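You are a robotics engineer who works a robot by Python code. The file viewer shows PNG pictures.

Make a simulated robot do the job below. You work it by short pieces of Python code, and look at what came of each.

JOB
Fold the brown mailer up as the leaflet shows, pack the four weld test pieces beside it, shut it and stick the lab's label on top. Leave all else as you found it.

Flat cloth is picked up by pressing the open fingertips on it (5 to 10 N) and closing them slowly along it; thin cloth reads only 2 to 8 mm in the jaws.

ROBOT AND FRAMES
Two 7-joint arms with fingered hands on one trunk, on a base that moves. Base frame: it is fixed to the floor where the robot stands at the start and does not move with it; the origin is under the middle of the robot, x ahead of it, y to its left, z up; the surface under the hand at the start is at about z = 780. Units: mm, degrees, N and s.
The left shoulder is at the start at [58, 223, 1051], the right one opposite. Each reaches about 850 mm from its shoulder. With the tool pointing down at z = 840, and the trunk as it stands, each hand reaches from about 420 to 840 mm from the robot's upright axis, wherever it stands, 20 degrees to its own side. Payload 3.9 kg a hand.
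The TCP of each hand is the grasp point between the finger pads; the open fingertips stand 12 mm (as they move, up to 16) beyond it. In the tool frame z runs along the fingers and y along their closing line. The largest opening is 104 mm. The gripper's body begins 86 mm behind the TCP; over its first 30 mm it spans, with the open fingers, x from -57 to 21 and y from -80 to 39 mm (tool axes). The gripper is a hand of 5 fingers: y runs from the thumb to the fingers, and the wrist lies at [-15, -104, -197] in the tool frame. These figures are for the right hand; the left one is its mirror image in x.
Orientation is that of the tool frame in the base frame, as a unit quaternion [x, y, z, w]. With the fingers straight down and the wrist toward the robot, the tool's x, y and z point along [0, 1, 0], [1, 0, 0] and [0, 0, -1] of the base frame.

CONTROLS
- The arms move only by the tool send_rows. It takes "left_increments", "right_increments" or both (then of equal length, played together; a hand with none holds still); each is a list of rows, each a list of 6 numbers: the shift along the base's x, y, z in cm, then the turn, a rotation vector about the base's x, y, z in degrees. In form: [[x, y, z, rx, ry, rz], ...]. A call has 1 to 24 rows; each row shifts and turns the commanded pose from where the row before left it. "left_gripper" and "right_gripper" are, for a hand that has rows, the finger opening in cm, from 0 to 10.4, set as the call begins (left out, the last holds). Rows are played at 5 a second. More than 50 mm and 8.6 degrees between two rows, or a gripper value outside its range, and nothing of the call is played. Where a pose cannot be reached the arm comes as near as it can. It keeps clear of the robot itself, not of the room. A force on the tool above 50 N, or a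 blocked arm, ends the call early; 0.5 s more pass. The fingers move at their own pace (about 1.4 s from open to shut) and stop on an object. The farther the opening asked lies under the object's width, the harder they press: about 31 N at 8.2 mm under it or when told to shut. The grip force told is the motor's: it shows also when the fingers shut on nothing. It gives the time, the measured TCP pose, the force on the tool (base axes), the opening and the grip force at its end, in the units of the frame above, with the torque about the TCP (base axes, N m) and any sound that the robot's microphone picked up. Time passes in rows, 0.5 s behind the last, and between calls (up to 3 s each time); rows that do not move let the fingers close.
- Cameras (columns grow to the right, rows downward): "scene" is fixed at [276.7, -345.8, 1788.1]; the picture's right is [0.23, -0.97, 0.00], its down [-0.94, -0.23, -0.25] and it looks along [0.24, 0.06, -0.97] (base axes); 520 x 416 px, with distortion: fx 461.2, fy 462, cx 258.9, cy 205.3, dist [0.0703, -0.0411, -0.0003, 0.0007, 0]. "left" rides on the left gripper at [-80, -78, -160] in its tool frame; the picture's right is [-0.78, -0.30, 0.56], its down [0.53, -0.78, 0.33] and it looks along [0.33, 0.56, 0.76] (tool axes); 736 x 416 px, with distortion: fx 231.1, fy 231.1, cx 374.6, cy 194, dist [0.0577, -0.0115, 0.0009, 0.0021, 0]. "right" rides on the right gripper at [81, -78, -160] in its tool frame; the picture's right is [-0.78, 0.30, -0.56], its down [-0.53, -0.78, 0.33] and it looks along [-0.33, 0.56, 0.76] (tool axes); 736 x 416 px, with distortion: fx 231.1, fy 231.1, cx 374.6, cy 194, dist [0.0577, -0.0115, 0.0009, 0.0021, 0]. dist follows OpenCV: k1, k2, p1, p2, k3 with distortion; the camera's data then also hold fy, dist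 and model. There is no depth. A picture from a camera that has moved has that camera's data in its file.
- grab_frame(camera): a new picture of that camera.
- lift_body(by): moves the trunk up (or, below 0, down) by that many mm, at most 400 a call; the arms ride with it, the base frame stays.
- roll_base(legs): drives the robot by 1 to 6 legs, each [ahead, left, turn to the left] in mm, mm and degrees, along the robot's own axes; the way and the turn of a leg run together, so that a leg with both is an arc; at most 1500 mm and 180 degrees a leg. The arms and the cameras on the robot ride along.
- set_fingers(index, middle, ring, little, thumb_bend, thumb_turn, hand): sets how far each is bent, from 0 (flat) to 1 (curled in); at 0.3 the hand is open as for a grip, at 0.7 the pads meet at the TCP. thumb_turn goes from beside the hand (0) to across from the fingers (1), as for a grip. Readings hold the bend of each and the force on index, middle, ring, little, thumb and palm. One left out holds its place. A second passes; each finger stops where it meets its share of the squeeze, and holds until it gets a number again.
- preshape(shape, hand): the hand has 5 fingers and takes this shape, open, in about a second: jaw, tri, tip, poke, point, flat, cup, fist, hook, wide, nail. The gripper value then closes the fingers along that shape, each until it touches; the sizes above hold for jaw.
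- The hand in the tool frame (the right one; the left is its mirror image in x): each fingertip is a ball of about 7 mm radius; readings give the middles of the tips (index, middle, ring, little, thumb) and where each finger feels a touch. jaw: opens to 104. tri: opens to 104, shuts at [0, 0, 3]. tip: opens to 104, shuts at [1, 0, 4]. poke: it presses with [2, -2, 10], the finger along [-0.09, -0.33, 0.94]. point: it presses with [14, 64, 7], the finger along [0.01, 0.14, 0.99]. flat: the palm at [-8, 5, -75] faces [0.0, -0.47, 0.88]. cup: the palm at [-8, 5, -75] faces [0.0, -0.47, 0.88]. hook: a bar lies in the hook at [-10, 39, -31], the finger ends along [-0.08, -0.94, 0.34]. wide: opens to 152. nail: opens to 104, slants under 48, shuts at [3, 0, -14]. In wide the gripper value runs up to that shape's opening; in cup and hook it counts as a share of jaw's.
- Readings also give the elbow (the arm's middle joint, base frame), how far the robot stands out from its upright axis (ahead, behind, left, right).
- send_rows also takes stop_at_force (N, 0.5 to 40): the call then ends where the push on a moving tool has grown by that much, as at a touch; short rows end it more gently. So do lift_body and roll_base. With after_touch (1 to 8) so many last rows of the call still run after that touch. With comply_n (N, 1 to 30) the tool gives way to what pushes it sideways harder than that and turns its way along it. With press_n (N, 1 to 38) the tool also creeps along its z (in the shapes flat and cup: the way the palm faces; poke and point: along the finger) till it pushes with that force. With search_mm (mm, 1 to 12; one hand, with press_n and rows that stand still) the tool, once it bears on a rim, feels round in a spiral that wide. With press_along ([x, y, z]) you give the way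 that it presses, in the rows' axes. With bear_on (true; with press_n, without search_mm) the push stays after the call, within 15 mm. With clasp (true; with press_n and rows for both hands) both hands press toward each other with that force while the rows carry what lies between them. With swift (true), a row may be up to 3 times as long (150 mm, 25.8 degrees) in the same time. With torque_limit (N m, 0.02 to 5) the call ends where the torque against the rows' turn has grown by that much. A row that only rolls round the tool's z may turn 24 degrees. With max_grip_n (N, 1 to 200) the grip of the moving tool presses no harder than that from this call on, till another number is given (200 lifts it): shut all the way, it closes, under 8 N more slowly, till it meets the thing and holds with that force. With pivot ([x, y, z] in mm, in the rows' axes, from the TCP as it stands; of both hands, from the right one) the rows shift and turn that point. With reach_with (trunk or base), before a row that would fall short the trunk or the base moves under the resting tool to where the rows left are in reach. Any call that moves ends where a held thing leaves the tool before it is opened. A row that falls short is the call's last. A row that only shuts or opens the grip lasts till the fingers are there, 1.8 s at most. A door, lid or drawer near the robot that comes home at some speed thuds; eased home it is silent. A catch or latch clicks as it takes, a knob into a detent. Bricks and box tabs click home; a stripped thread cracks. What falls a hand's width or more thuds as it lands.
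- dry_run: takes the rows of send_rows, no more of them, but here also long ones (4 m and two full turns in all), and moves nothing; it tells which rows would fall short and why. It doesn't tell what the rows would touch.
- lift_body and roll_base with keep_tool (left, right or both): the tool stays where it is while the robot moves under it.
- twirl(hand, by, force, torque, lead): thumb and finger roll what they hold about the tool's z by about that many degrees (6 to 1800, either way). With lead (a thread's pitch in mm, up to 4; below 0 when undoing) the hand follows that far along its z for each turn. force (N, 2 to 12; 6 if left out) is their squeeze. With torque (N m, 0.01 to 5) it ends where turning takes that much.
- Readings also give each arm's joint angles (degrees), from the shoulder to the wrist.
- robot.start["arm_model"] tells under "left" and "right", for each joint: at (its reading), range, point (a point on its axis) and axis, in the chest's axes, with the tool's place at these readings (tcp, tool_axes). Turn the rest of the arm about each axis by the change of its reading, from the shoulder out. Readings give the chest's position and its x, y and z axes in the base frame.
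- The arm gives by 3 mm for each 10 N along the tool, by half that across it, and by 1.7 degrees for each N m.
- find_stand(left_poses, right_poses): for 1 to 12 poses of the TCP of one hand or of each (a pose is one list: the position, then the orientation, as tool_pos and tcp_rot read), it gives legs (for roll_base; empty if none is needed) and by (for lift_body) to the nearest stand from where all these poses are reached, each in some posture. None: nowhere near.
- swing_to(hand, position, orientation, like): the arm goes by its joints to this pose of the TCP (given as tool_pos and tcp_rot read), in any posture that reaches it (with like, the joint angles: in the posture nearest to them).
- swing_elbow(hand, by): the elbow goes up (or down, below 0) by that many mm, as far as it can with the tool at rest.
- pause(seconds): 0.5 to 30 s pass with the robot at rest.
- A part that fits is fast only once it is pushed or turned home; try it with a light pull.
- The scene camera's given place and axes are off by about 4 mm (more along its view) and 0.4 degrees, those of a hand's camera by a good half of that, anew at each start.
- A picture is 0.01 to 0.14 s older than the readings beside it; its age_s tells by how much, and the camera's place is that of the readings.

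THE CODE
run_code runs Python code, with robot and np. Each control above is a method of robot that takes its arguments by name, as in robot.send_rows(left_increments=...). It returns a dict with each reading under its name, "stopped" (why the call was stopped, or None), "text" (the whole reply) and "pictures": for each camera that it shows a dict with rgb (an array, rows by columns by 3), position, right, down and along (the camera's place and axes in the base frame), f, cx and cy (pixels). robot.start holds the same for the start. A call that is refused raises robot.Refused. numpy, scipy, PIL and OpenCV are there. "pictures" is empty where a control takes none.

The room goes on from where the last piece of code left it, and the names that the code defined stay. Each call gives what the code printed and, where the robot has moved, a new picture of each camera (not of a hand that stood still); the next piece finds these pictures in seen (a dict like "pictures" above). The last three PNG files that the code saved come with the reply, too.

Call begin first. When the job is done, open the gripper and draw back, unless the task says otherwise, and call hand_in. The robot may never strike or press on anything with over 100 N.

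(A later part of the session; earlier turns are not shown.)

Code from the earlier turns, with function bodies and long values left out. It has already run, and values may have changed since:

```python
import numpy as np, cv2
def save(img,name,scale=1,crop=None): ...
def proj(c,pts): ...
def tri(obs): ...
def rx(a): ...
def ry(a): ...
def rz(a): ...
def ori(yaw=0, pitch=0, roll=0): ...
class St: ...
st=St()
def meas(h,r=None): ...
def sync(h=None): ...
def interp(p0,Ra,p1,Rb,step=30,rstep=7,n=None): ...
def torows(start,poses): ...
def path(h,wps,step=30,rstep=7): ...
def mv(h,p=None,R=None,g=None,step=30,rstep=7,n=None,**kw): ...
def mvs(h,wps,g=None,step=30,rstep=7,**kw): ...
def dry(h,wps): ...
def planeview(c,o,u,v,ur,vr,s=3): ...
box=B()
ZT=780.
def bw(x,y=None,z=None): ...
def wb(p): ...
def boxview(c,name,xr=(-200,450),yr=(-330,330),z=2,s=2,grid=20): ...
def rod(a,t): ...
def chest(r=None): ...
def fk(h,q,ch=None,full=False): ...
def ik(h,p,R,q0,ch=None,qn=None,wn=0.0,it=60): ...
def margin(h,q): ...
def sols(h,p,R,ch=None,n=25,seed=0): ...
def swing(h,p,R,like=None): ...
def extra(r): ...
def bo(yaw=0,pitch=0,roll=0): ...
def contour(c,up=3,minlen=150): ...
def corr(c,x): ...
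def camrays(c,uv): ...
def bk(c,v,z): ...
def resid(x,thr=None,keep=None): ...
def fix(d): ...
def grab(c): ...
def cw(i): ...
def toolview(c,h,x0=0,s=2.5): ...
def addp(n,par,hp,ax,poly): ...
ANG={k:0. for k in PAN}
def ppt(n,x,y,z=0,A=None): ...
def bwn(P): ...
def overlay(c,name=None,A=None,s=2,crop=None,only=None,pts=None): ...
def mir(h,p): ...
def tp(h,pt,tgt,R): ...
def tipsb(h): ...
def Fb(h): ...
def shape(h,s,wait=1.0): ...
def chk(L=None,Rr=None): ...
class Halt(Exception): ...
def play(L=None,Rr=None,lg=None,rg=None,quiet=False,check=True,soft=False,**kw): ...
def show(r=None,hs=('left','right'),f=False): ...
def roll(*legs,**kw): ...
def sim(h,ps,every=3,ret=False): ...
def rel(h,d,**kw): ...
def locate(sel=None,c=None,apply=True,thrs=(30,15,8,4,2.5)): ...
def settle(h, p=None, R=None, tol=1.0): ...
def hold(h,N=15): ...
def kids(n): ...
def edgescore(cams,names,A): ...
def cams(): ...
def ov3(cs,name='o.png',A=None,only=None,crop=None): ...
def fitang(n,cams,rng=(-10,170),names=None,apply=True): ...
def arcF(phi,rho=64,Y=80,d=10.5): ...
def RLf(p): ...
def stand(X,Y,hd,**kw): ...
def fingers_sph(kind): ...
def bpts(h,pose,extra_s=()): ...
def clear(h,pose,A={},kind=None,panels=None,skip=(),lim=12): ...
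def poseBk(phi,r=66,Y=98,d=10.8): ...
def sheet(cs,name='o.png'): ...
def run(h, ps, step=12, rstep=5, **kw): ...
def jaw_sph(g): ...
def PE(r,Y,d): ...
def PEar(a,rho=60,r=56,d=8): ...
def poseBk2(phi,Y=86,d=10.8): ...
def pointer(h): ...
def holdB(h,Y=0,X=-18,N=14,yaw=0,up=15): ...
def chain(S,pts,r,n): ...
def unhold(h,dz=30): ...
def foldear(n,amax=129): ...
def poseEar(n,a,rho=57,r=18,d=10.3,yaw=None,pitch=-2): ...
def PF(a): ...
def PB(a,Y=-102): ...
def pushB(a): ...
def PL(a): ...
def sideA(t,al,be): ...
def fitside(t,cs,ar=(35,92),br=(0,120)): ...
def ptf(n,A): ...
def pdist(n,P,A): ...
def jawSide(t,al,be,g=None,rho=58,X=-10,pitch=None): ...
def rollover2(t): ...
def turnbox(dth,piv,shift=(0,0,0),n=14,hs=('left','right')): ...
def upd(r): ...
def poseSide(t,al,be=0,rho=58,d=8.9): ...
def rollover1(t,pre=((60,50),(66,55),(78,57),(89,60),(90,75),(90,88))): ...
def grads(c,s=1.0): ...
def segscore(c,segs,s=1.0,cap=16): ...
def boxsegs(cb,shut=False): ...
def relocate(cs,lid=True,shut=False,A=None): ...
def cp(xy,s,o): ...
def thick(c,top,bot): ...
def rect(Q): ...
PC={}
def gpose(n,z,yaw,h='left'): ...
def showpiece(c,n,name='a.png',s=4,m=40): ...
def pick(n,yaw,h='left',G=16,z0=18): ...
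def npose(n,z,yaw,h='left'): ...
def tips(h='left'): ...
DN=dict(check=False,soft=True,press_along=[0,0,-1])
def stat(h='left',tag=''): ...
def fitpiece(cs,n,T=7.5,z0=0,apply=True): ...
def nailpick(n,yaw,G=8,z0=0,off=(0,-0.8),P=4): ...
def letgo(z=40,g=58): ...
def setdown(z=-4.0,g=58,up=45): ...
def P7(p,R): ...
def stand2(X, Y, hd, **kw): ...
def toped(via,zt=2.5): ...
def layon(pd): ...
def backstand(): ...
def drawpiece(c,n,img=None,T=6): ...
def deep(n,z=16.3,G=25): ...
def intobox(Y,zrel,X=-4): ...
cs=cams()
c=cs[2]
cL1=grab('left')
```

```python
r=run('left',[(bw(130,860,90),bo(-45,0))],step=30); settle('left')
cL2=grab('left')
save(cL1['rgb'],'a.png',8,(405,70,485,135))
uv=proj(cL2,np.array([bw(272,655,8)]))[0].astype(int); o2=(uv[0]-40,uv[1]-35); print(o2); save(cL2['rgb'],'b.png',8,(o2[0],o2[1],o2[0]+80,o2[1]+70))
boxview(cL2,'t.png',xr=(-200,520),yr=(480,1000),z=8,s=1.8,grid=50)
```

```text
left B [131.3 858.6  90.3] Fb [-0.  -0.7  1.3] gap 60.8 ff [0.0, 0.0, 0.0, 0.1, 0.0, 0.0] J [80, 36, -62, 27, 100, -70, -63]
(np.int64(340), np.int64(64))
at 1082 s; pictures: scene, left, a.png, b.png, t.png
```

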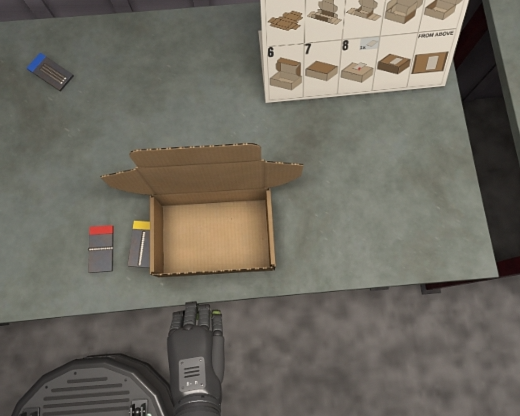

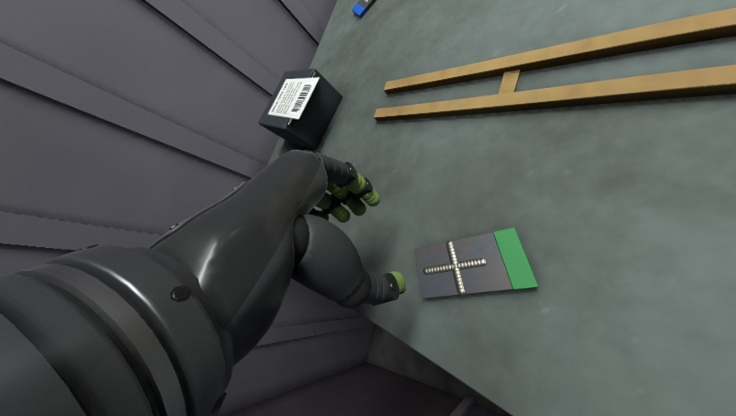

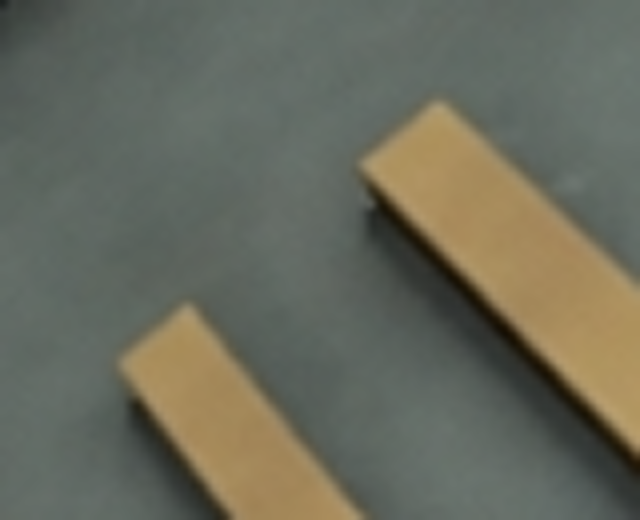

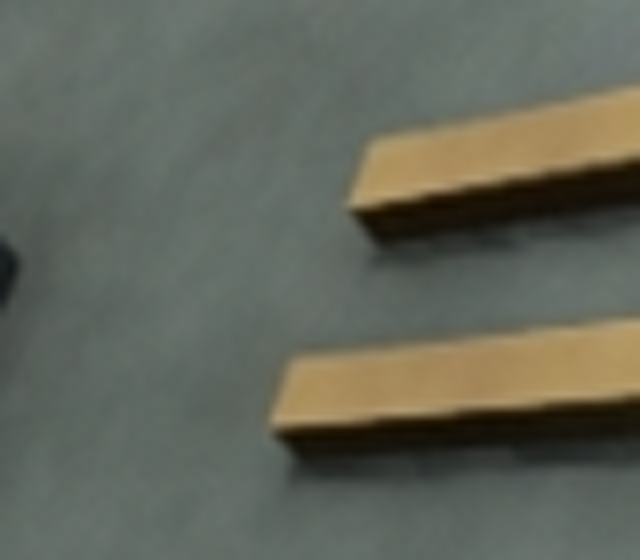

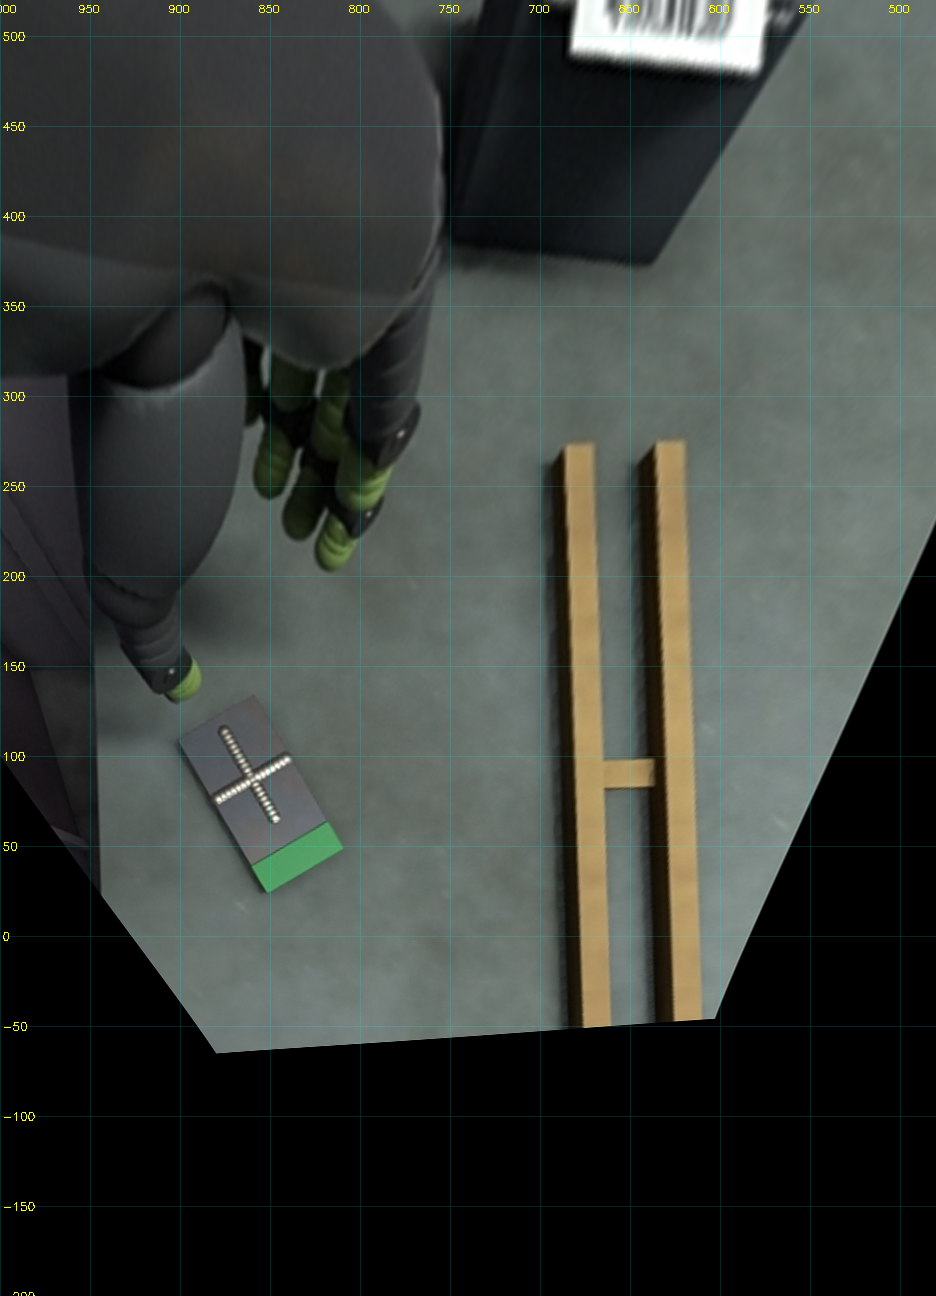

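```python
A_=[(441,98),(358,166),(190,302),(116,363)]; B_=[(371,141),(348,207),(292,359),(272,430)]
for a,b in zip(A_,B_):
    t=tri([(cL1,cp(a,8,(405,70))),(cL2,cp(b,8,o2))]); print(np.round(wb(t[0] if isinstance(t,tuple) else t),1))
print(thick(cL2,cp((348,207),8,o2),cp((378,245),8,o2)),thick(cL2,cp((272,430),8,o2),cp((298,462),8,o2)))
PC['green']=(bw(79,855,7.5),box.th+29); fitpiece([cL2],'green'); showpiece(cL2,'green'); print(wb(PC['green'][0]),PC['green'][1]-box.th)
for z in (12,): boxview(cL2,'t.png',xr=(-60,300),yr=(590,720),z=z,s=3.5,grid=10)
shape('left','tri',0.5)
for g in (64,50,44):
    r=mv('left',n=4,g=g,quiet=True); print(g,st.r['left_fingertips'],st.r['left_finger_gap'])
```

```text
[272.6 622.4  10.4]
[271.3 638.4  11.1]
[271.7 672.2   9.9]
[270.2 688.2  10. ]
11.5 10.25
fit green [0.8 0.5 0.6]
[ 79.87256303 855.24534339   7.5       ] 29.622873171626438
64 [[-9.0, 39.5, 4.3], [9.8, 39.4, 4.3], [25.3, -7.0, -54.8], [36.3, -8.2, -61.7], [-0.2, -39.4, 3.3]] 62.0
50 [[-8.9, 32.2, 3.9], [9.7, 31.3, 4.3], [25.3, -7.0, -54.8], [37.2, -7.7, -61.3], [-0.6, -31.9, 3.8]] 49.5
44 [[-8.4, 28.8, 4.2], [8.3, 29.4, 4.2], [25.3, -7.0, -54.8], [35.7, -8.1, -61.7], [-0.3, -30.2, 3.4]] 43.7
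at 1087 s; pictures: scene, left, a.png, t.png
```

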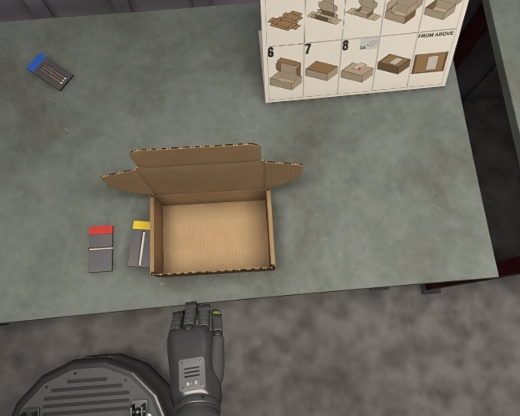

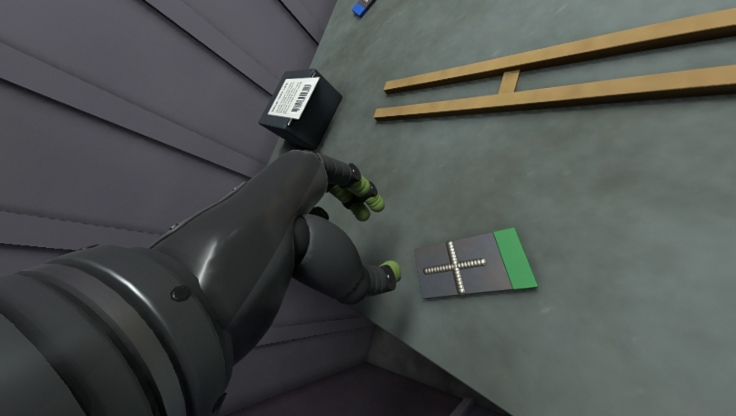

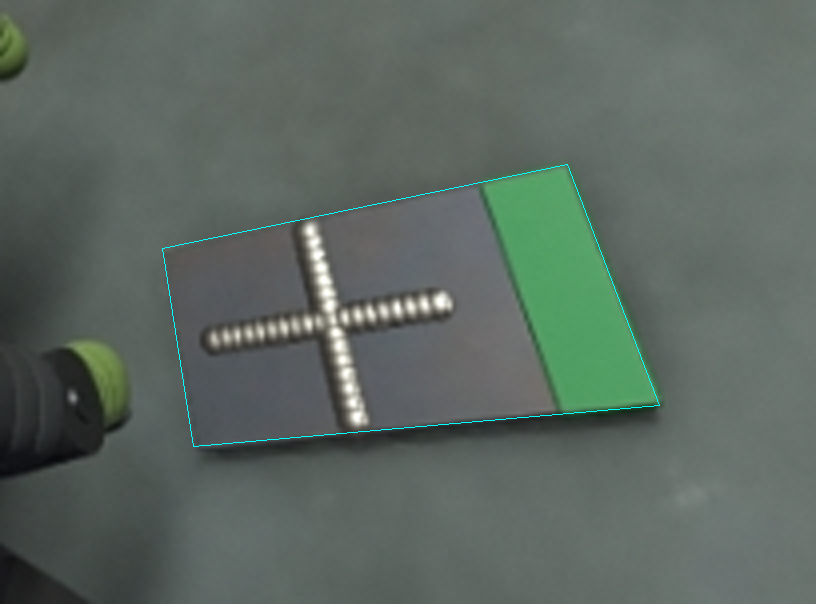

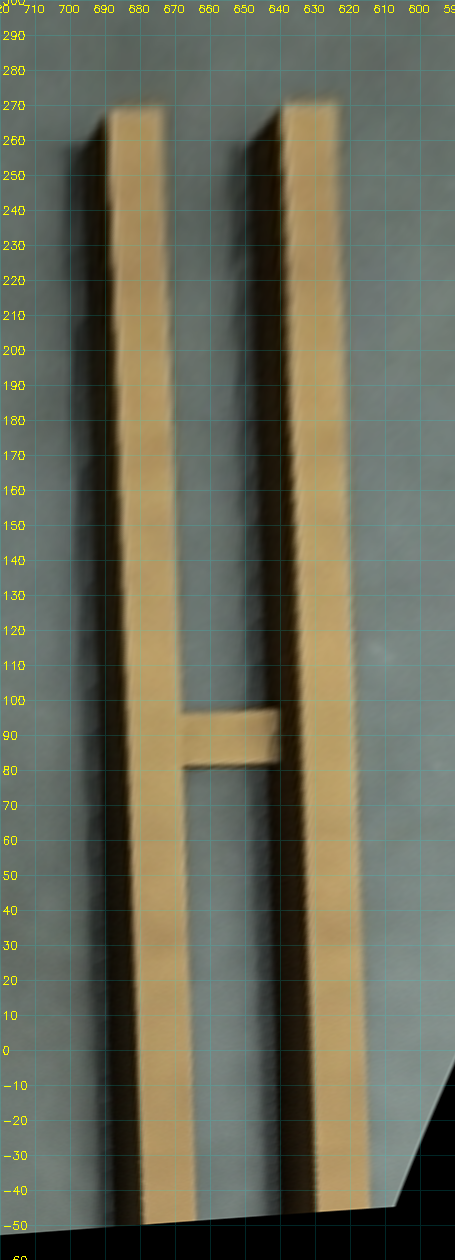

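```python
LATH=(bw(248,654.7,11+7.5),box.th+1.6)
r=run('left',[(bw(60,800,110),bo(-30,0))],step=30,quiet=True)
shape('left','nail',0.5); mv('left',n=2,g=56,quiet=True)
stand(-440,560,0,keep_tool='left')
yg=PC['green'][1]-90
r=run('left',[npose('green',45,yg)],step=25,lg=56); settle('left')
c=grab('left'); fitpiece([c],'green'); showpiece(c,'green'); yg=PC['green'][1]-90
def tolath(via,side=1):
    R=ori(LATH[1],0.7); q=lambda dy,z: np.r_[(LATH[0]+rz(LATH[1])@np.array([0,side*dy,0])+R@np.array([1.0,0,0]))[:2],ZT+z]
    return via+[(q(105,2.5),R),(q(95,15),R,2),(q(0,15),R,5),(q(0,8),R,2)]
W=tolath([(bw(170,820,2.5),bo(-25,0.7))])
print(chk(path('left',[npose('green',-6,yg)]+W,20,6),None))
```

```text
robot [-162.2, 208.7, 17.0] [-442.  562.    0.] None
left B [ 82.5 855.7  46.3] Fb [ 0.6 -0.4  0.3] gap 55.8 ff [0.1, 0.1, 0.0, 0.1, 0.1, 0.0] J [67, 58, -70, 83, 102, -56, -46]
fit green [0.4 0.6 1.5]
True
at 1099 s; pictures: scene, right, left, a.png
```

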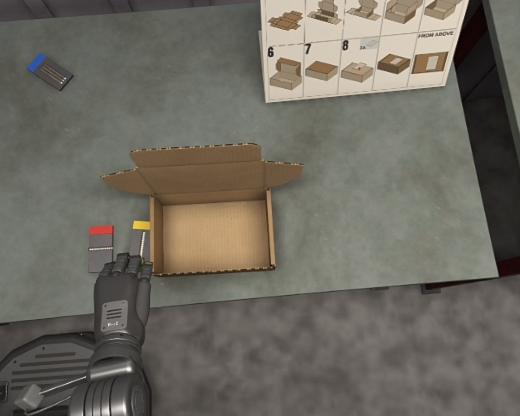

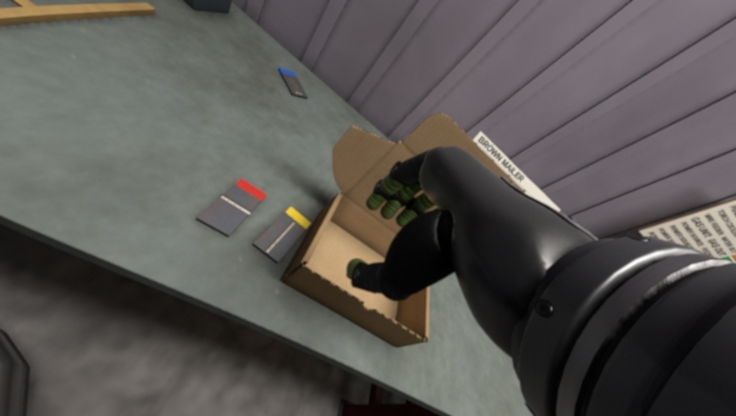

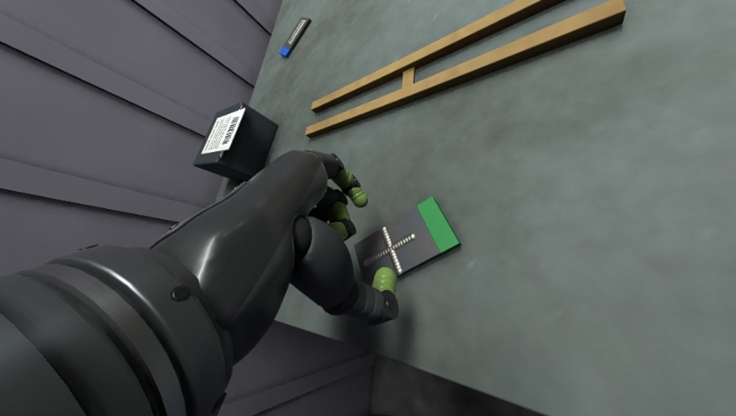

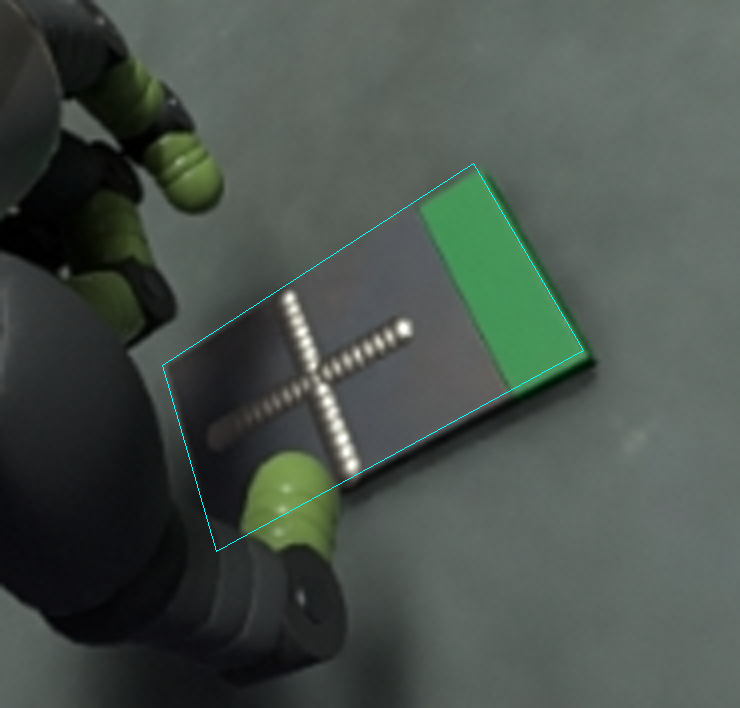

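```python
def release_up(z=60):
    p,R=meas('left'); sync('left')
    r=mv('left',p+[0,0,3],n=3,g=58,check=False,soft=True,quiet=True); r=mv('left',n=2,check=False,soft=True,quiet=True); stat(tag='open')
    r=run('left',[(np.r_[p[:2],ZT+z],None)],step=12,quiet=True)
nailpick('green',yg,G=18)
if st.r['left_force'][2]<-1.0:
    r=play(L=path('left',W,22,7),soft=True,quiet=True,check=False); print(r['stopped']); stat()
    if not r['bad']: release_up(); PC['green']=(LATH[0].copy(),LATH[1]+90)
c=grab('left'); showpiece(c,'green')
```

```text
| stopped in row 9 (left hand): the force on the tool changed by as much as was asked; the commanded pose now lies on the row's line, as far along as the tool got
STOPPED: stopped in row 9 (left hand): the force on the tool changed by as much as was asked; the c
left B [8.050e+01 8.567e+02 6.000e-01] Fb [0.1 0.3 0.4] gap 55.8 ff [0.0, 0.0, 0.1, 0.0, 1.1, 0.0] J [62, 57, -72, 80, 103, -51, -49]
   touchB [None, None, None, None, [66.5, 887.9, -0.3]]
touch z0.6 Fz 0.4 gap 55.8 ff [0.0, 0.0, 0.1, 0.0, 1.1] tipz [ 9.3 47.8 55.2  8.9] tipy [35.3, -3.7, -7.0, -36.3] touch [None, None, None, None, [4.0, -34.0, 0.3]]
press z0.5 Fz 3.8 gap 55.7 ff [0.0, 0.1, 0.0, 0.0, 3.5] tipz [ 9.2 47.7 55.2  8.7] tipy [35.3, -3.7, -7.0, -36.3] touch [None, None, None, None, [3.2, -33.1, 0.7]]
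50 z-3.6 Fz 3.7 gap 53.0 ff [10.8, 0.1, 0.0, 0.1, 10.9] tipz [ 7.2 55.2 61.9  7.3] tipy [30.6, -2.9, -4.7, -30.1] touch [[-1.0, 26.6, -9.6], None, None, None, [0.0, -24.8, -10.2]]
shut z-4.0 Fz 4.6 gap 52.5 ff [14.8, 0.1, 0.0, 0.0, 15.7] tipz [ 7.  54.9 61.6  6.8] tipy [28.7, -2.9, -4.7, -30.1] touch [[-1.1, 26.9, -8.2], None, None, None, [0.8, -24.9, -10.4]]
press z-4.0 Fz 3.8 gap 52.5 ff [14.8, 0.0, 0.0, 0.0, 15.7] tipz [ 7.  54.9 61.6  6.8] tipy [28.7, -2.9, -4.7, -30.1] touch [[-0.7, 25.6, -9.1], None, None, None, [0.0, -25.2, -10.5]]
lift z3.6 Fz -0.7 gap 53.0 ff [10.8, 0.1, 0.0, 0.0, 12.2] tipz [14.6 62.5 69.2 13.8] tipy [28.7, -2.9, -4.7, -29.8] touch [[0.0, 23.1, -10.1], None, None, None, [2.0, -24.8, -4.6]]
at 1111 s; pictures: scene, left, a.png
```

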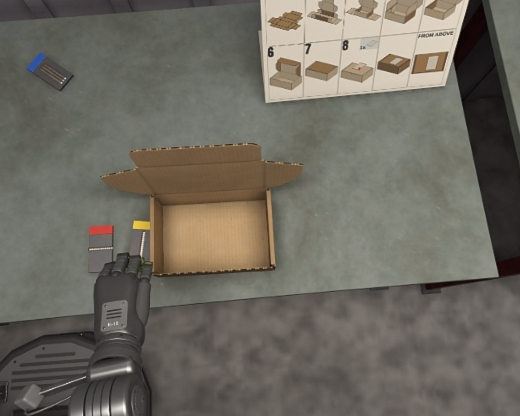

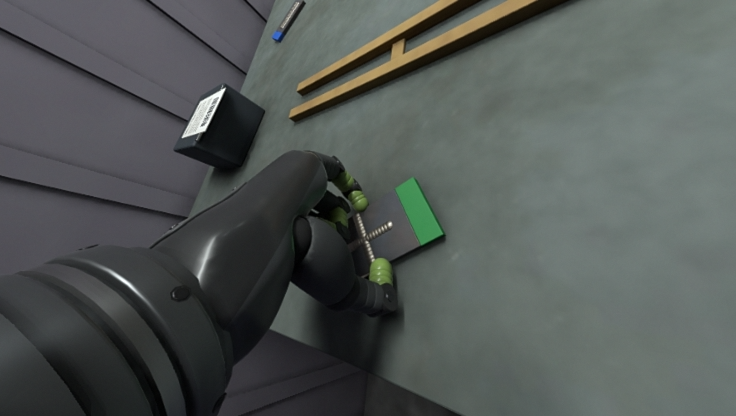

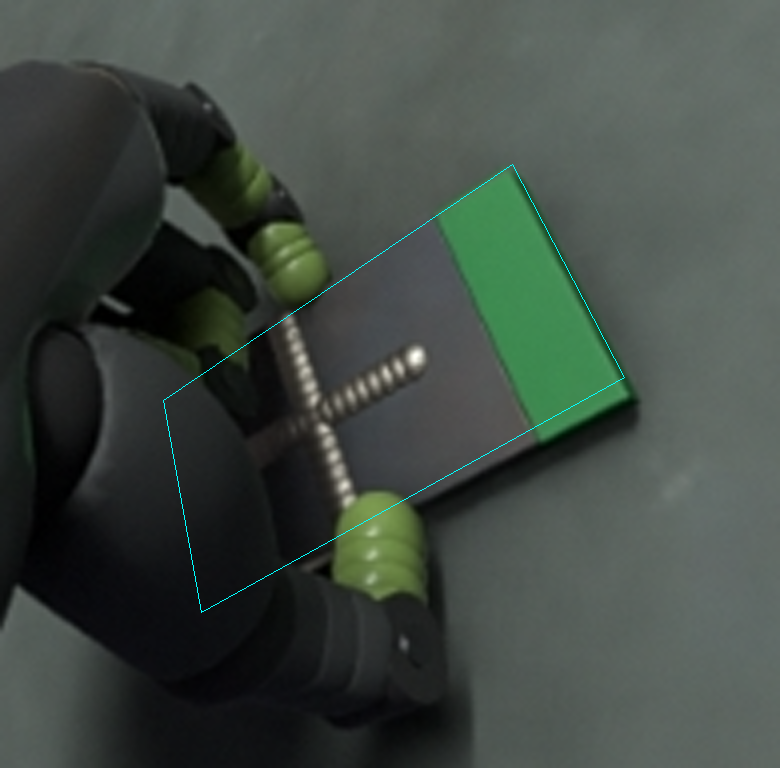

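```python
def nailpick(n,yaw,G=20,z0=0,off=(0,-0.8),P=9,pitch=0.5):
    p,R=npose(n,10+z0,yaw); p=p+R@np.array([off[0],off[1],0]); R=ori(yaw,pitch)
    run('left',[(p,R)],step=10,lg=56,quiet=True); settle('left')
    r=mv('left',p-[0,0,9],step=3,check=False,quiet=True)
    r=mv('left',n=4,press_n=3,quiet=True,**DN)
    r=mv('left',n=6,g=50,max_grip_n=G,press_n=4,quiet=True,**DN); stat(tag='50')
    r=mv('left',n=4,press_n=P,quiet=True,**DN); stat(tag='press')
    r=mv('left',n=6,g=0,max_grip_n=G,press_n=P,quiet=True,**DN); stat(tag='shut')
    r=mv('left',n=3,press_n=P,quiet=True,**DN); stat(tag='press')
    sync('left'); p,R=st.cmd['left']
    r=mv('left',p+[0,0,10],step=3.4,check=False,soft=True,quiet=True); stat(tag='lift')
def holding():
    t=st.r.get('left_touch'); f=st.r['left_fingertips']
    if not t or isinstance(t[0],str) or isinstance(t[4],str) or t[0] is None or t[4] is None: return False
    d=[t[i][2]-f[i][2] for i in (0,4)]; print('contact below centre',np.round(d,1)); return max(d)<3.5
p,R=meas('left'); sync('left'); mv('left',p+[0,0,1.5],n=1,check=False,quiet=True,soft=True)
letgo(); c=grab('left'); fitpiece([c],'green'); yg=PC['green'][1]-90
nailpick('green',yg)
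if holding():
    r=play(L=path('left',W,22,7),soft=True,quiet=True,check=False); print(r['stopped']); stat()
    if not r['bad']: release_up(); PC['green']=(LATH[0].copy(),LATH[1]+90)
c=grab('left'); showpiece(c,'green')
```

```text
fit green [ 1.   1.1 -0.7]
50 z-2.7 Fz 3.5 gap 52.7 ff [10.1, 0.1, 0.0, 0.0, 10.1] tipz [ 7.7 56.4 62.3 10.1] tipy [29.3, -1.7, -4.9, -30.1] touch [[-1.6, 25.9, -9.5], None, None, None, [-0.5, -25.6, -10.4]]
press z-3.2 Fz 9.4 gap 52.3 ff [9.4, 0.0, 0.1, 0.1, 14.0] tipz [ 7.7 55.9 62.   8.4] tipy [29.3, -1.7, -3.4, -30.9] touch [[-2.2, 25.4, -9.2], None, None, None, [2.0, -26.1, -7.1]]
shut z-5.6 Fz 9.2 gap 50.6 ff [18.6, 0.1, 0.0, 0.0, 21.8] tipz [ 7.2 53.5 59.6  7.2] tipy [29.2, -1.7, -3.4, -29.9] touch [[-1.2, 25.5, -9.3], None, None, None, [0.8, -25.8, -10.4]]
press z-5.6 Fz 8.0 gap 50.7 ff [18.7, 0.1, 0.0, 0.0, 21.8] tipz [ 6.5 53.5 59.6  6.3] tipy [27.9, -1.7, -3.4, -30.8] touch [[-1.1, 25.4, -10.6], None, None, None, [1.4, -25.8, -9.7]]
  off cmd left [-1.2 -0.7 -7.4] 0.4
lift z-3.0 Fz -3.2 gap 51.1 ff [14.9, 0.0, 0.0, 0.0, 14.6] tipz [ 9.5 56.1 62.2  9. ] tipy [28.8, -1.7, -3.4, -30.4] touch [[-2.0, 24.5, -11.9], None, None, None, [-0.1, -25.0, -11.6]]
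contact below centre [0.4 0.6]
  | stopped in row 17 (left hand): the held thing left the tool; the commanded pose is now the measured one
STOPPED: stopped in row 17 (left hand): the held thing left the tool; the commanded pose is now the
left B [250.3 701.7  13.9] Fb [0.6 0.1 0.3] gap 16.1 ff [0.0, 0.0, 0.0, 0.0, 0.0, 0.0] J [74, 18, -78, 54, 45, -55, 46]
stopped in row 17 (left hand): the held thing left the tool; the commanded pose is now the measured one
 z13.9 Fz 0.3 gap 16.1 ff [0.0, 0.0, 0.0, 0.0, 0.0] tipz [28.3 60.8 68.5 28. ] tipy [11.9, -3.9, -6.6, -17.8] touch []
Traceback (most recent call last):
  File "code127", line 22, in <module>
    c=grab('left'); showpiece(c,'green')
                    ~~~~~~~~~^^^^^^^^^^^
  File "code98", line 11, in showpiece
    a=np.ascontiguousarray(cv2.resize(c['rgb'][lo[1]:hi[1],lo[0]:hi[0]],None,fx=s,fy=s,interpolation=cv2.INTER_CUBIC))
                           ~~~~~~~~~~^^^^^^^^^^^^^^^^^^^^^^^^^^^^^^^^^^^^^^^^^^^^^^^^^^^^^^^^^^^^^^^^^^^^^^^^^^^^^^^^
cv2.error: OpenCV(4.12.0) /io/opencv/modules/imgproc/src/resize.cpp:4208: error: (-215:Assertion failed) !ssize.empty() in function 'resize'
at 1129 s; pictures: scene, left
```

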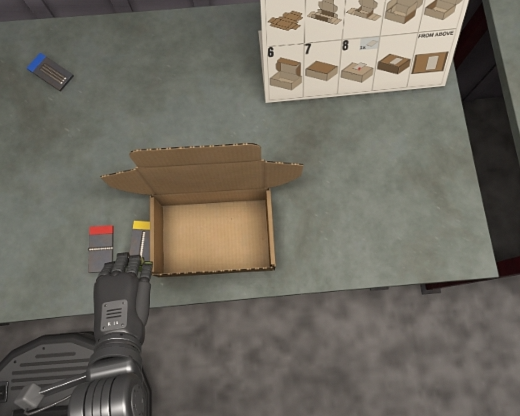

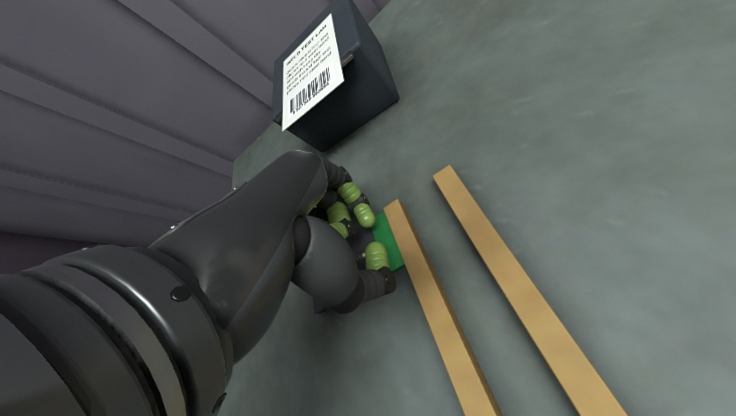

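```python
r=run('left',[(bw(225,760,70),None)],step=12,lg=56); settle('left')
c=grab('left'); boxview(c,'t.png',xr=(120,330),yr=(590,850),z=11,s=3.5,grid=10)
```

```text
left B [223.2 759.6  70.5] Fb [ 0.3  0.4 -0.7] gap 55.7 ff [0.1, 0.0, 0.0, 0.0, 0.1, 0.0] J [76, 31, -76, 71, 49, -62, 46]
at 1133 s; pictures: scene, left, t.png
```

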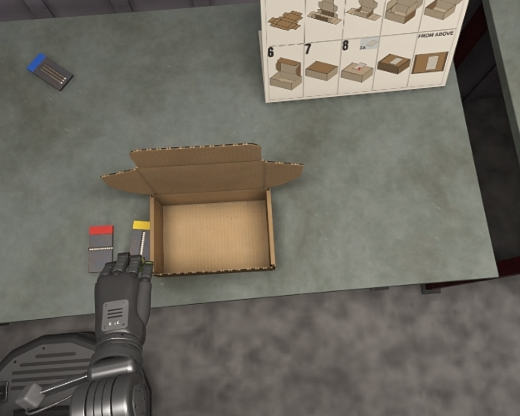

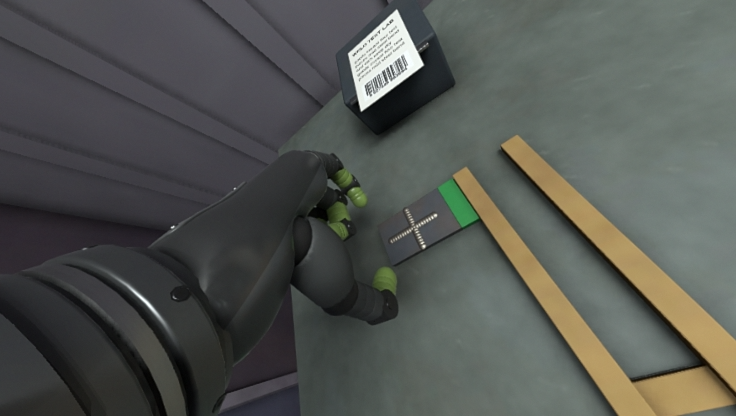

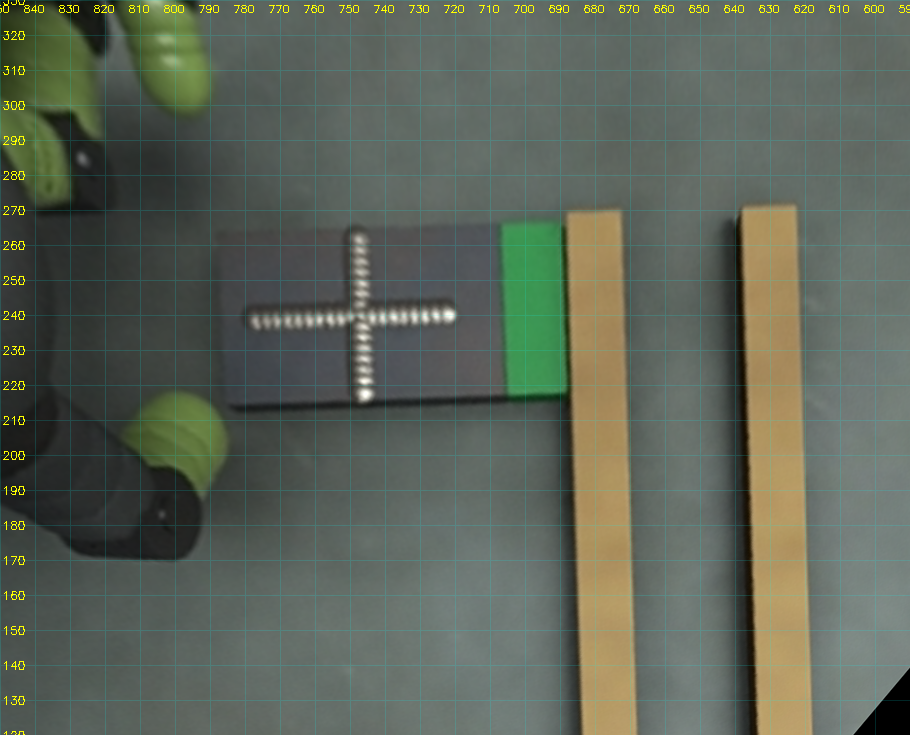

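```python
PC['green']=(bw(243,738.5,7.5),box.th+91.6); fitpiece([c],'green'); showpiece(c,'green','b.png'); print(wb(PC['green'][0]))
def nailpick(n,yaw,G=20,z0=0,off=(0,-0.8),P=9,pitch=0.5):
    p,R=npose(n,10+z0,yaw); p=p+R@np.array([off[0],off[1],0]); R=ori(yaw,pitch)
    run('left',[(p,R)],step=10,lg=56,quiet=True); settle('left')
    r=mv('left',p-[0,0,9],step=3,check=False,quiet=True)
    r=mv('left',n=4,press_n=3,quiet=True,**DN)
    r=mv('left',n=6,g=50,max_grip_n=G,press_n=4,quiet=True,**DN)
    r=mv('left',n=4,press_n=P,quiet=True,**DN)
    r=mv('left',n=6,g=0,max_grip_n=G,press_n=P,quiet=True,**DN)
    r=mv('left',n=3,press_n=P,quiet=True,**DN); stat(tag='press')
    sync('left'); p,R=st.cmd['left']
    r=mv('left',p+[0,0,14],step=4.7,check=False,soft=True,quiet=True); stat(tag='lift'); sync('left')
def onlath(n,side,via=[]):
    R=ori(LATH[1],0.5); q=lambda dy,z: np.r_[(LATH[0]+rz(LATH[1])@np.array([0,side*dy,0])+R@np.array([1.0,0,0]))[:2],ZT+z]
    p=st.cmd['left'][0]
    W=via+[(q(100,2.5),R)] if via else []
    p=W[-1][0] if W else p
    W=W+[(np.r_[p[:2],ZT+19],None,2),(None,None,1),(q(0,19),R,4),(q(0,8),R,3)]
    r=play(L=path('left',W,22,7),soft=True,quiet=True,check=False); print(r['stopped']); stat()
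    if not r['bad']: release_up(); PC[n]=(LATH[0].copy(),LATH[1]+90); return True
nailpick('green',PC['green'][1]-90)
if holding(): onlath('green',1)
c=grab('left'); boxview(c,'t.png',xr=(160,330),yr=(570,800),z=19,s=3.5,grid=10)
```

```text
fit green [ 1.6 -0.2 -0.2]
[244.51249472 737.84877654   7.5       ]
press z-3.3 Fz 9.7 gap 51.6 ff [16.5, 0.0, 0.0, 0.0, 22.6] tipz [ 7.9 55.7 61.8  9.4] tipy [28.8, -3.3, -5.5, -30.2] touch [[-1.2, 24.7, -11.3], None, None, None, [-0.1, -25.2, -8.8]]
  off cmd left [ 1.2  1.1 -7.9] 0.4
lift z2.8 Fz -3.5 gap 52.5 ff [13.4, 0.0, 0.0, 0.0, 12.3] tipz [12.7 61.9 68.  13.3] tipy [29.1, -3.3, -5.5, -28.4] touch [[3.2, 26.0, -4.0], None, None, None, [0.0, -23.8, -7.8]]
contact below centre [5.5 3.1]
at 1146 s; pictures: scene, left, b.png, t.png
```

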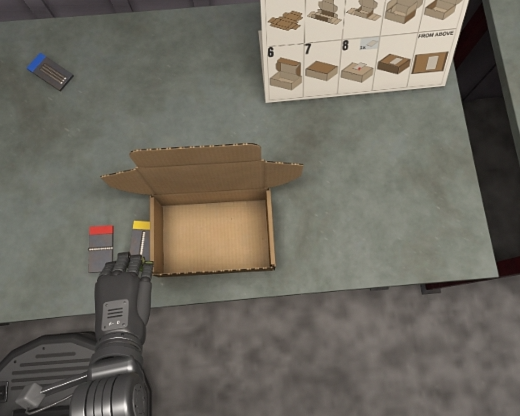

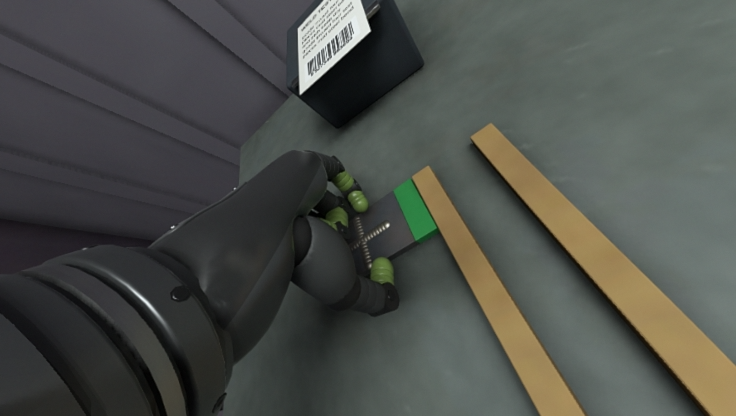

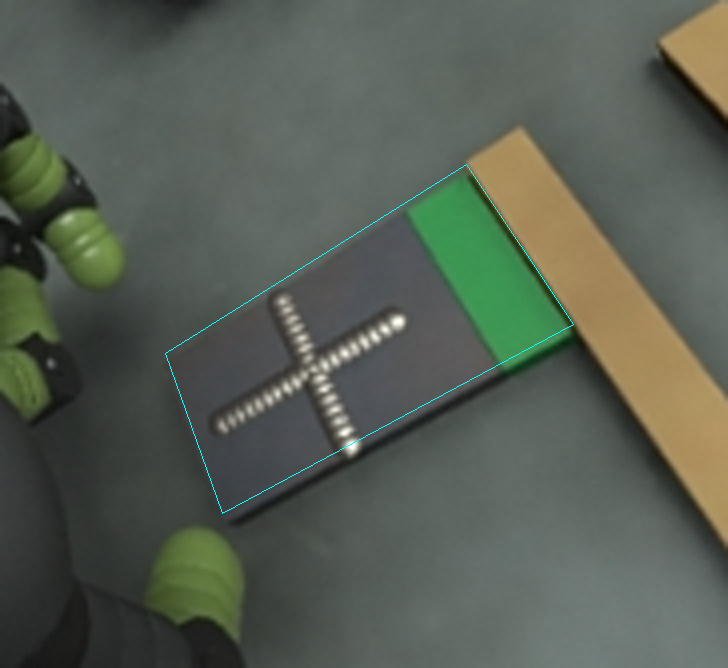

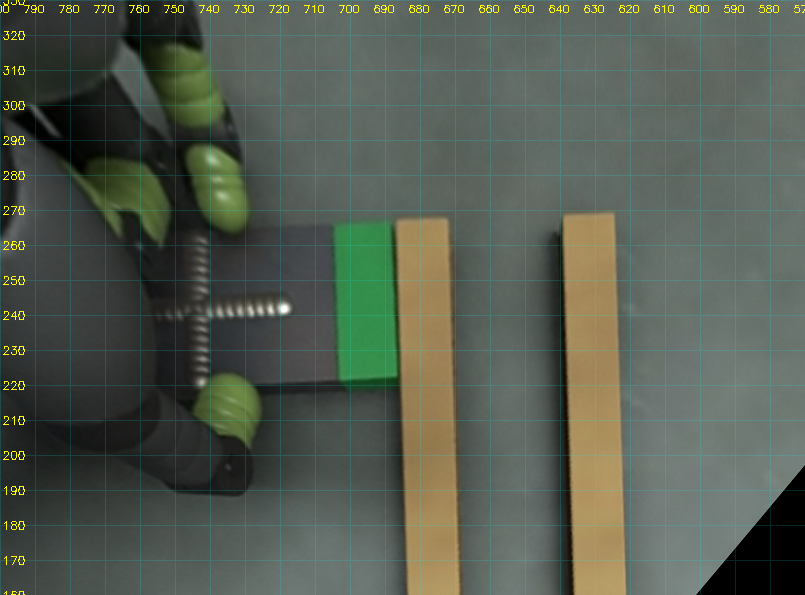

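```python
def redo(n):
    p,R=meas('left'); sync('left')
    r=mv('left',np.r_[p[:2],ZT+1.5],n=2,check=False,quiet=True,soft=True); sync('left')
    r=mv('left',np.r_[p[:2],ZT+5],n=3,g=58,check=False,quiet=True,soft=True)
    letgo(); settle('left'); c=grab('left'); fitpiece([c],n); return c
def nailpick(n,yaw,G=20,z0=0,off=(0,-0.6),P=6,pitch=0.5,g0=48,lift=True):
    p,R=npose(n,9+z0,yaw); p=p+R@np.array([off[0],off[1],0]); R=ori(yaw,pitch)
    run('left',[(p+[0,0,4],R)],step=10,lg=g0,quiet=True); upd(robot.pause(seconds=0.5)); settle('left'); stat(tag='above')
    r=mv('left',p-[0,0,13],step=3,check=False,quiet=True); stat(tag='down')
    r=mv('left',n=5,press_n=P,quiet=True,**DN); stat(tag='press')
    r=mv('left',n=6,g=0,max_grip_n=G,press_n=P,quiet=True,**DN); stat(tag='shut')
    r=mv('left',n=3,press_n=P,quiet=True,**DN); stat(tag='press')
    sync('left'); p,R=st.cmd['left']
    if lift: r=mv('left',p+[0,0,12],step=4,check=False,soft=True,quiet=True); stat(tag='lift'); sync('left')
c=redo('green'); showpiece(c,'green','b.png')
nailpick('green',PC['green'][1]-90)
if holding(): onlath('green',1)
c=grab('left'); boxview(c,'t.png',xr=(160,330),yr=(570,800),z=19,s=3.5,grid=10)
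```

```text
fit green [1.1 1.4 1.9]
  off cmd left [3.6 1.2 1.3] 0.2
above z13.0 Fz -0.4 gap 48.4 ff [0.0, 0.0, 0.0, 0.0, 0.1] tipz [27.5 61.2 68.4 26.4] tipy [31.6, -4.1, -6.8, -32.0] touch []
down z-2.0 Fz 1.0 gap 48.4 ff [0.5, 0.0, 0.0, 0.1, 0.0] tipz [11.9 46.2 53.4 11.4] tipy [32.2, -4.1, -6.8, -32.0] touch [[-0.6, 25.8, -11.3], None, None, None, None]
press z-6.3 Fz 5.6 gap 48.2 ff [1.6, 0.1, 0.0, 0.1, 5.7] tipz [ 7.7 41.9 49.1  7.2] tipy [31.1, -4.1, -6.8, -32.0] touch [[-0.6, 25.5, -14.1], None, None, None, [2.1, -26.2, -6.7]]
shut z-6.6 Fz 6.6 gap 43.8 ff [20.7, 0.0, 0.1, 0.1, 25.4] tipz [ 8.  52.4 58.1  7.9] tipy [29.9, -3.3, -5.4, -29.6] touch [[0.2, 25.5, -11.6], None, None, None, [1.1, -23.3, -10.1]]
press z-6.6 Fz 5.9 gap 43.8 ff [20.7, 0.1, 0.0, 0.0, 25.4] tipz [ 8.  52.4 58.1  7.9] tipy [29.9, -3.3, -5.4, -29.6] touch [[0.1, 26.2, -11.4], None, None, None, [1.1, -24.1, -9.3]]
  off cmd left [ 0.3  0.9 -4.6] 0.2
lift z0.8 Fz -2.9 gap 43.5 ff [18.1, 0.0, 0.0, 0.0, 17.9] tipz [15.3 59.8 65.6 14.5] tipy [29.9, -3.3, -5.4, -28.7] touch [[0.3, 26.6, -11.9], None, None, None, [-0.8, -23.9, -11.8]]
contact below centre [2.4 2.1]
None
 z8.3 Fz -3.6 gap 43.7 ff [20.8, 0.1, 0.0, 0.1, 20.7] tipz [22.8 67.4 73.4 21.9] tipy [29.9, -3.3, -3.8, -28.7] touch [[0.3, 25.8, -12.0], None, None, None, [-1.2, -23.8, -10.9]]
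open z12.7 Fz 0.1 gap 58.2 ff [0.1, 0.0, 0.1, 0.0, 0.1] tipz [19.4 60.6 68.8 19. ] tipy [36.5, -4.3, -6.1, -36.4] touch []
at 1166 s; pictures: scene, left, b.png, t.png
```

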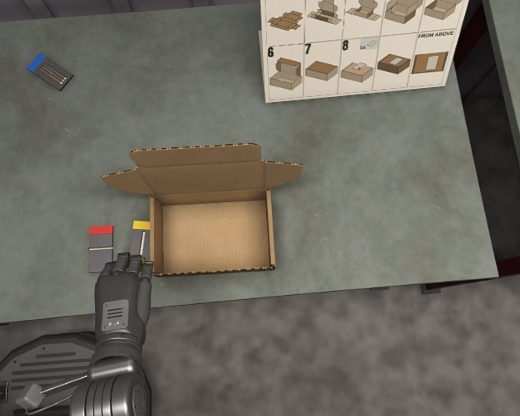

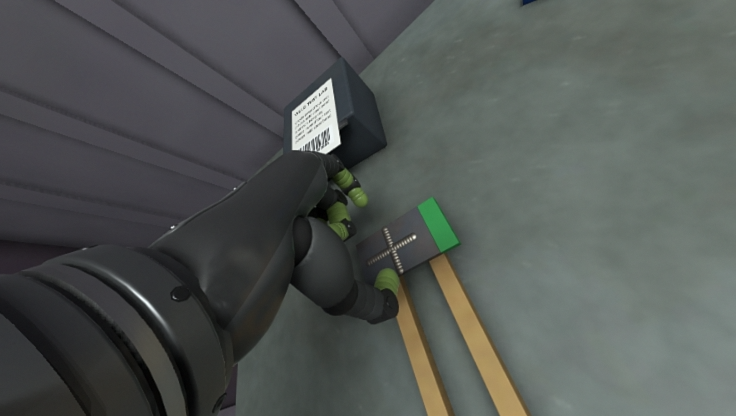

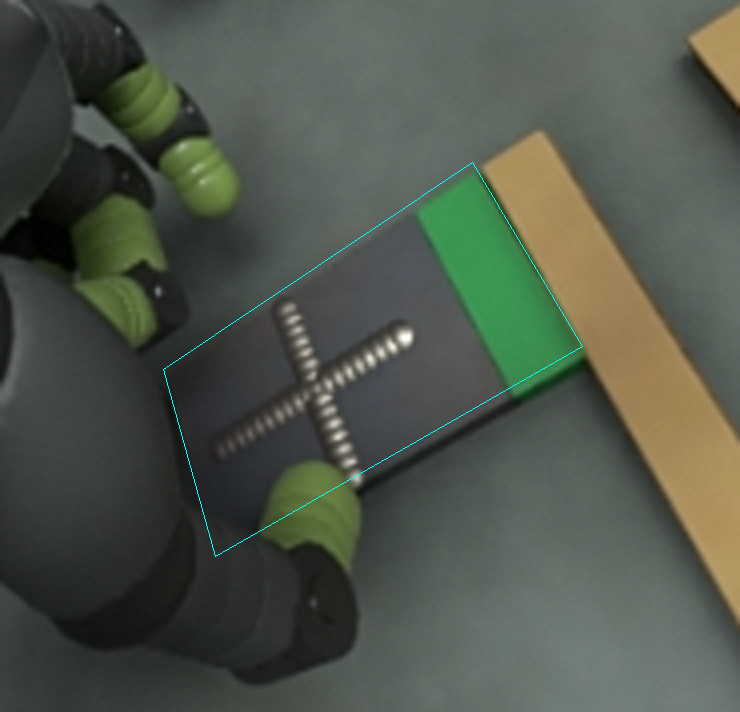

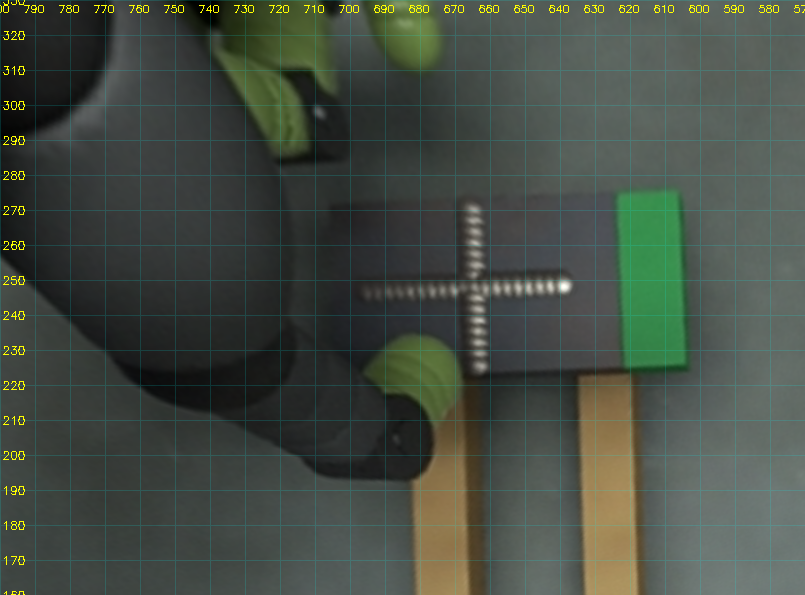

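```python
shape('left','tri',0.5)
def tpose(n,z,yaw):
    cen,_=PC[n]; R=ori(yaw,0.5); return (np.r_[cen[:2],ZT+z]-R@np.array([0.2,0,0]),R)
def cradle(n,g=43,G=16):
    yw=LATH[1]
    run('left',[tpose(n,30,yw)],step=10,lg=64,quiet=True); upd(robot.pause(seconds=0.5)); settle('left')
    r=mv('left',*tpose(n,11,yw),step=2,stop_at_force=3,check=False,quiet=True,soft=True); stat(tag='down')
    if meas('left')[0][2]-ZT>15:
        r=mv('left',*tpose(n,11,yw),step=1,stop_at_force=3.5,check=False,quiet=True,soft=True); stat(tag='down2')
    if meas('left')[0][2]-ZT>15: raise Halt('high')
    r=mv('left',n=7,g=g,max_grip_n=G,check=False,soft=True,quiet=True); stat(tag='shut')
    p,R=st.cmd['left']
    r=mv('left',p+[0,0,8],step=3,check=False,soft=True,quiet=True); stat(tag='lift')
PC['green']=(bw(248.5,654.5,19),LATH[1]+90)
cradle('green')
cH=grab('left'); p,R=st.cmd['left']; ex=rz(box.th)@np.array([1.,0,0])
W=[]
for k in range(3):
    W+=[(p+[0,0,10],None,1),(p,None,1),(p+[0,0,10],None,1),(p,None,1),(p-12*ex,None,1),(p,None,1),(p-12*ex+[0,0,6],None,1),(p,None,1)]
for k in range(3):
    r=play(L=path('left',W),soft=True,quiet=True,check=False); print(r['stopped']); stat()
    if r['bad']: break
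c=grab('left'); save(np.hstack([cH['rgb'][150:330,320:480],c['rgb'][150:330,320:480]]),'a.png',4)
```

```text
down z11.2 Fz 1.5 gap 63.4 ff [0.1, 0.1, 0.0, 0.1, 1.5] tipz [ 8.   8.2 66.   7.6] tipy [39.1, 38.7, -7.9, -40.7] touch [None, None, None, None, [-4.6, -44.9, 12.3]]
shut z11.4 Fz 0.0 gap 38.7 ff [1.6, 0.0, 0.0, 0.0, 4.3] tipz [ 8.   7.3 68.5  8.1] tipy [28.1, 25.9, -7.3, -27.2] touch [[-9.4, 28.2, -8.3], None, None, None, [-3.5, -28.3, 8.7]]
lift z19.9 Fz -2.4 gap 39.5 ff [1.1, 0.4, 0.0, 0.0, 1.4] tipz [16.  15.8 77.  16.3] tipy [28.6, 25.9, -7.3, -28.7] touch [[-8.3, 26.9, -4.3], [8.2, 27.7, -4.3], None, None, [0.1, -22.6, 2.0]]
  off cmd left [1.3 2.1 3.8] 0.6
None
 z22.8 Fz -1.7 gap 41.1 ff [1.0, 1.0, 0.0, 0.0, 2.0] tipz [18.9 18.2 80.  19.2] tipy [28.6, 28.1, -7.3, -30.9] touch [[-8.2, 27.0, -2.1], [8.8, 27.0, -1.9], None, None, [-0.2, -24.3, 1.4]]
None
 z20.9 Fz -1.1 gap 41.1 ff [1.1, 1.0, 0.0, 0.0, 1.9] tipz [17.  16.3 78.1 17.3] tipy [28.6, 28.1, -7.3, -30.9] touch [[-8.5, 26.3, -1.7], [8.9, 26.8, -1.9], None, None, [0.1, -24.8, 2.3]]
None
 z20.6 Fz -1.8 gap 40.9 ff [1.0, 0.9, 0.0, 0.0, 1.6] tipz [16.7 16.  77.7 16.7] tipy [28.6, 28.1, -7.3, -30.3] touch [[-7.8, 25.8, -3.0], [9.2, 27.1, -3.1], None, None, [-0.2, -24.5, 2.1]]
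at 1193 s; pictures: scene, left, a.png
```

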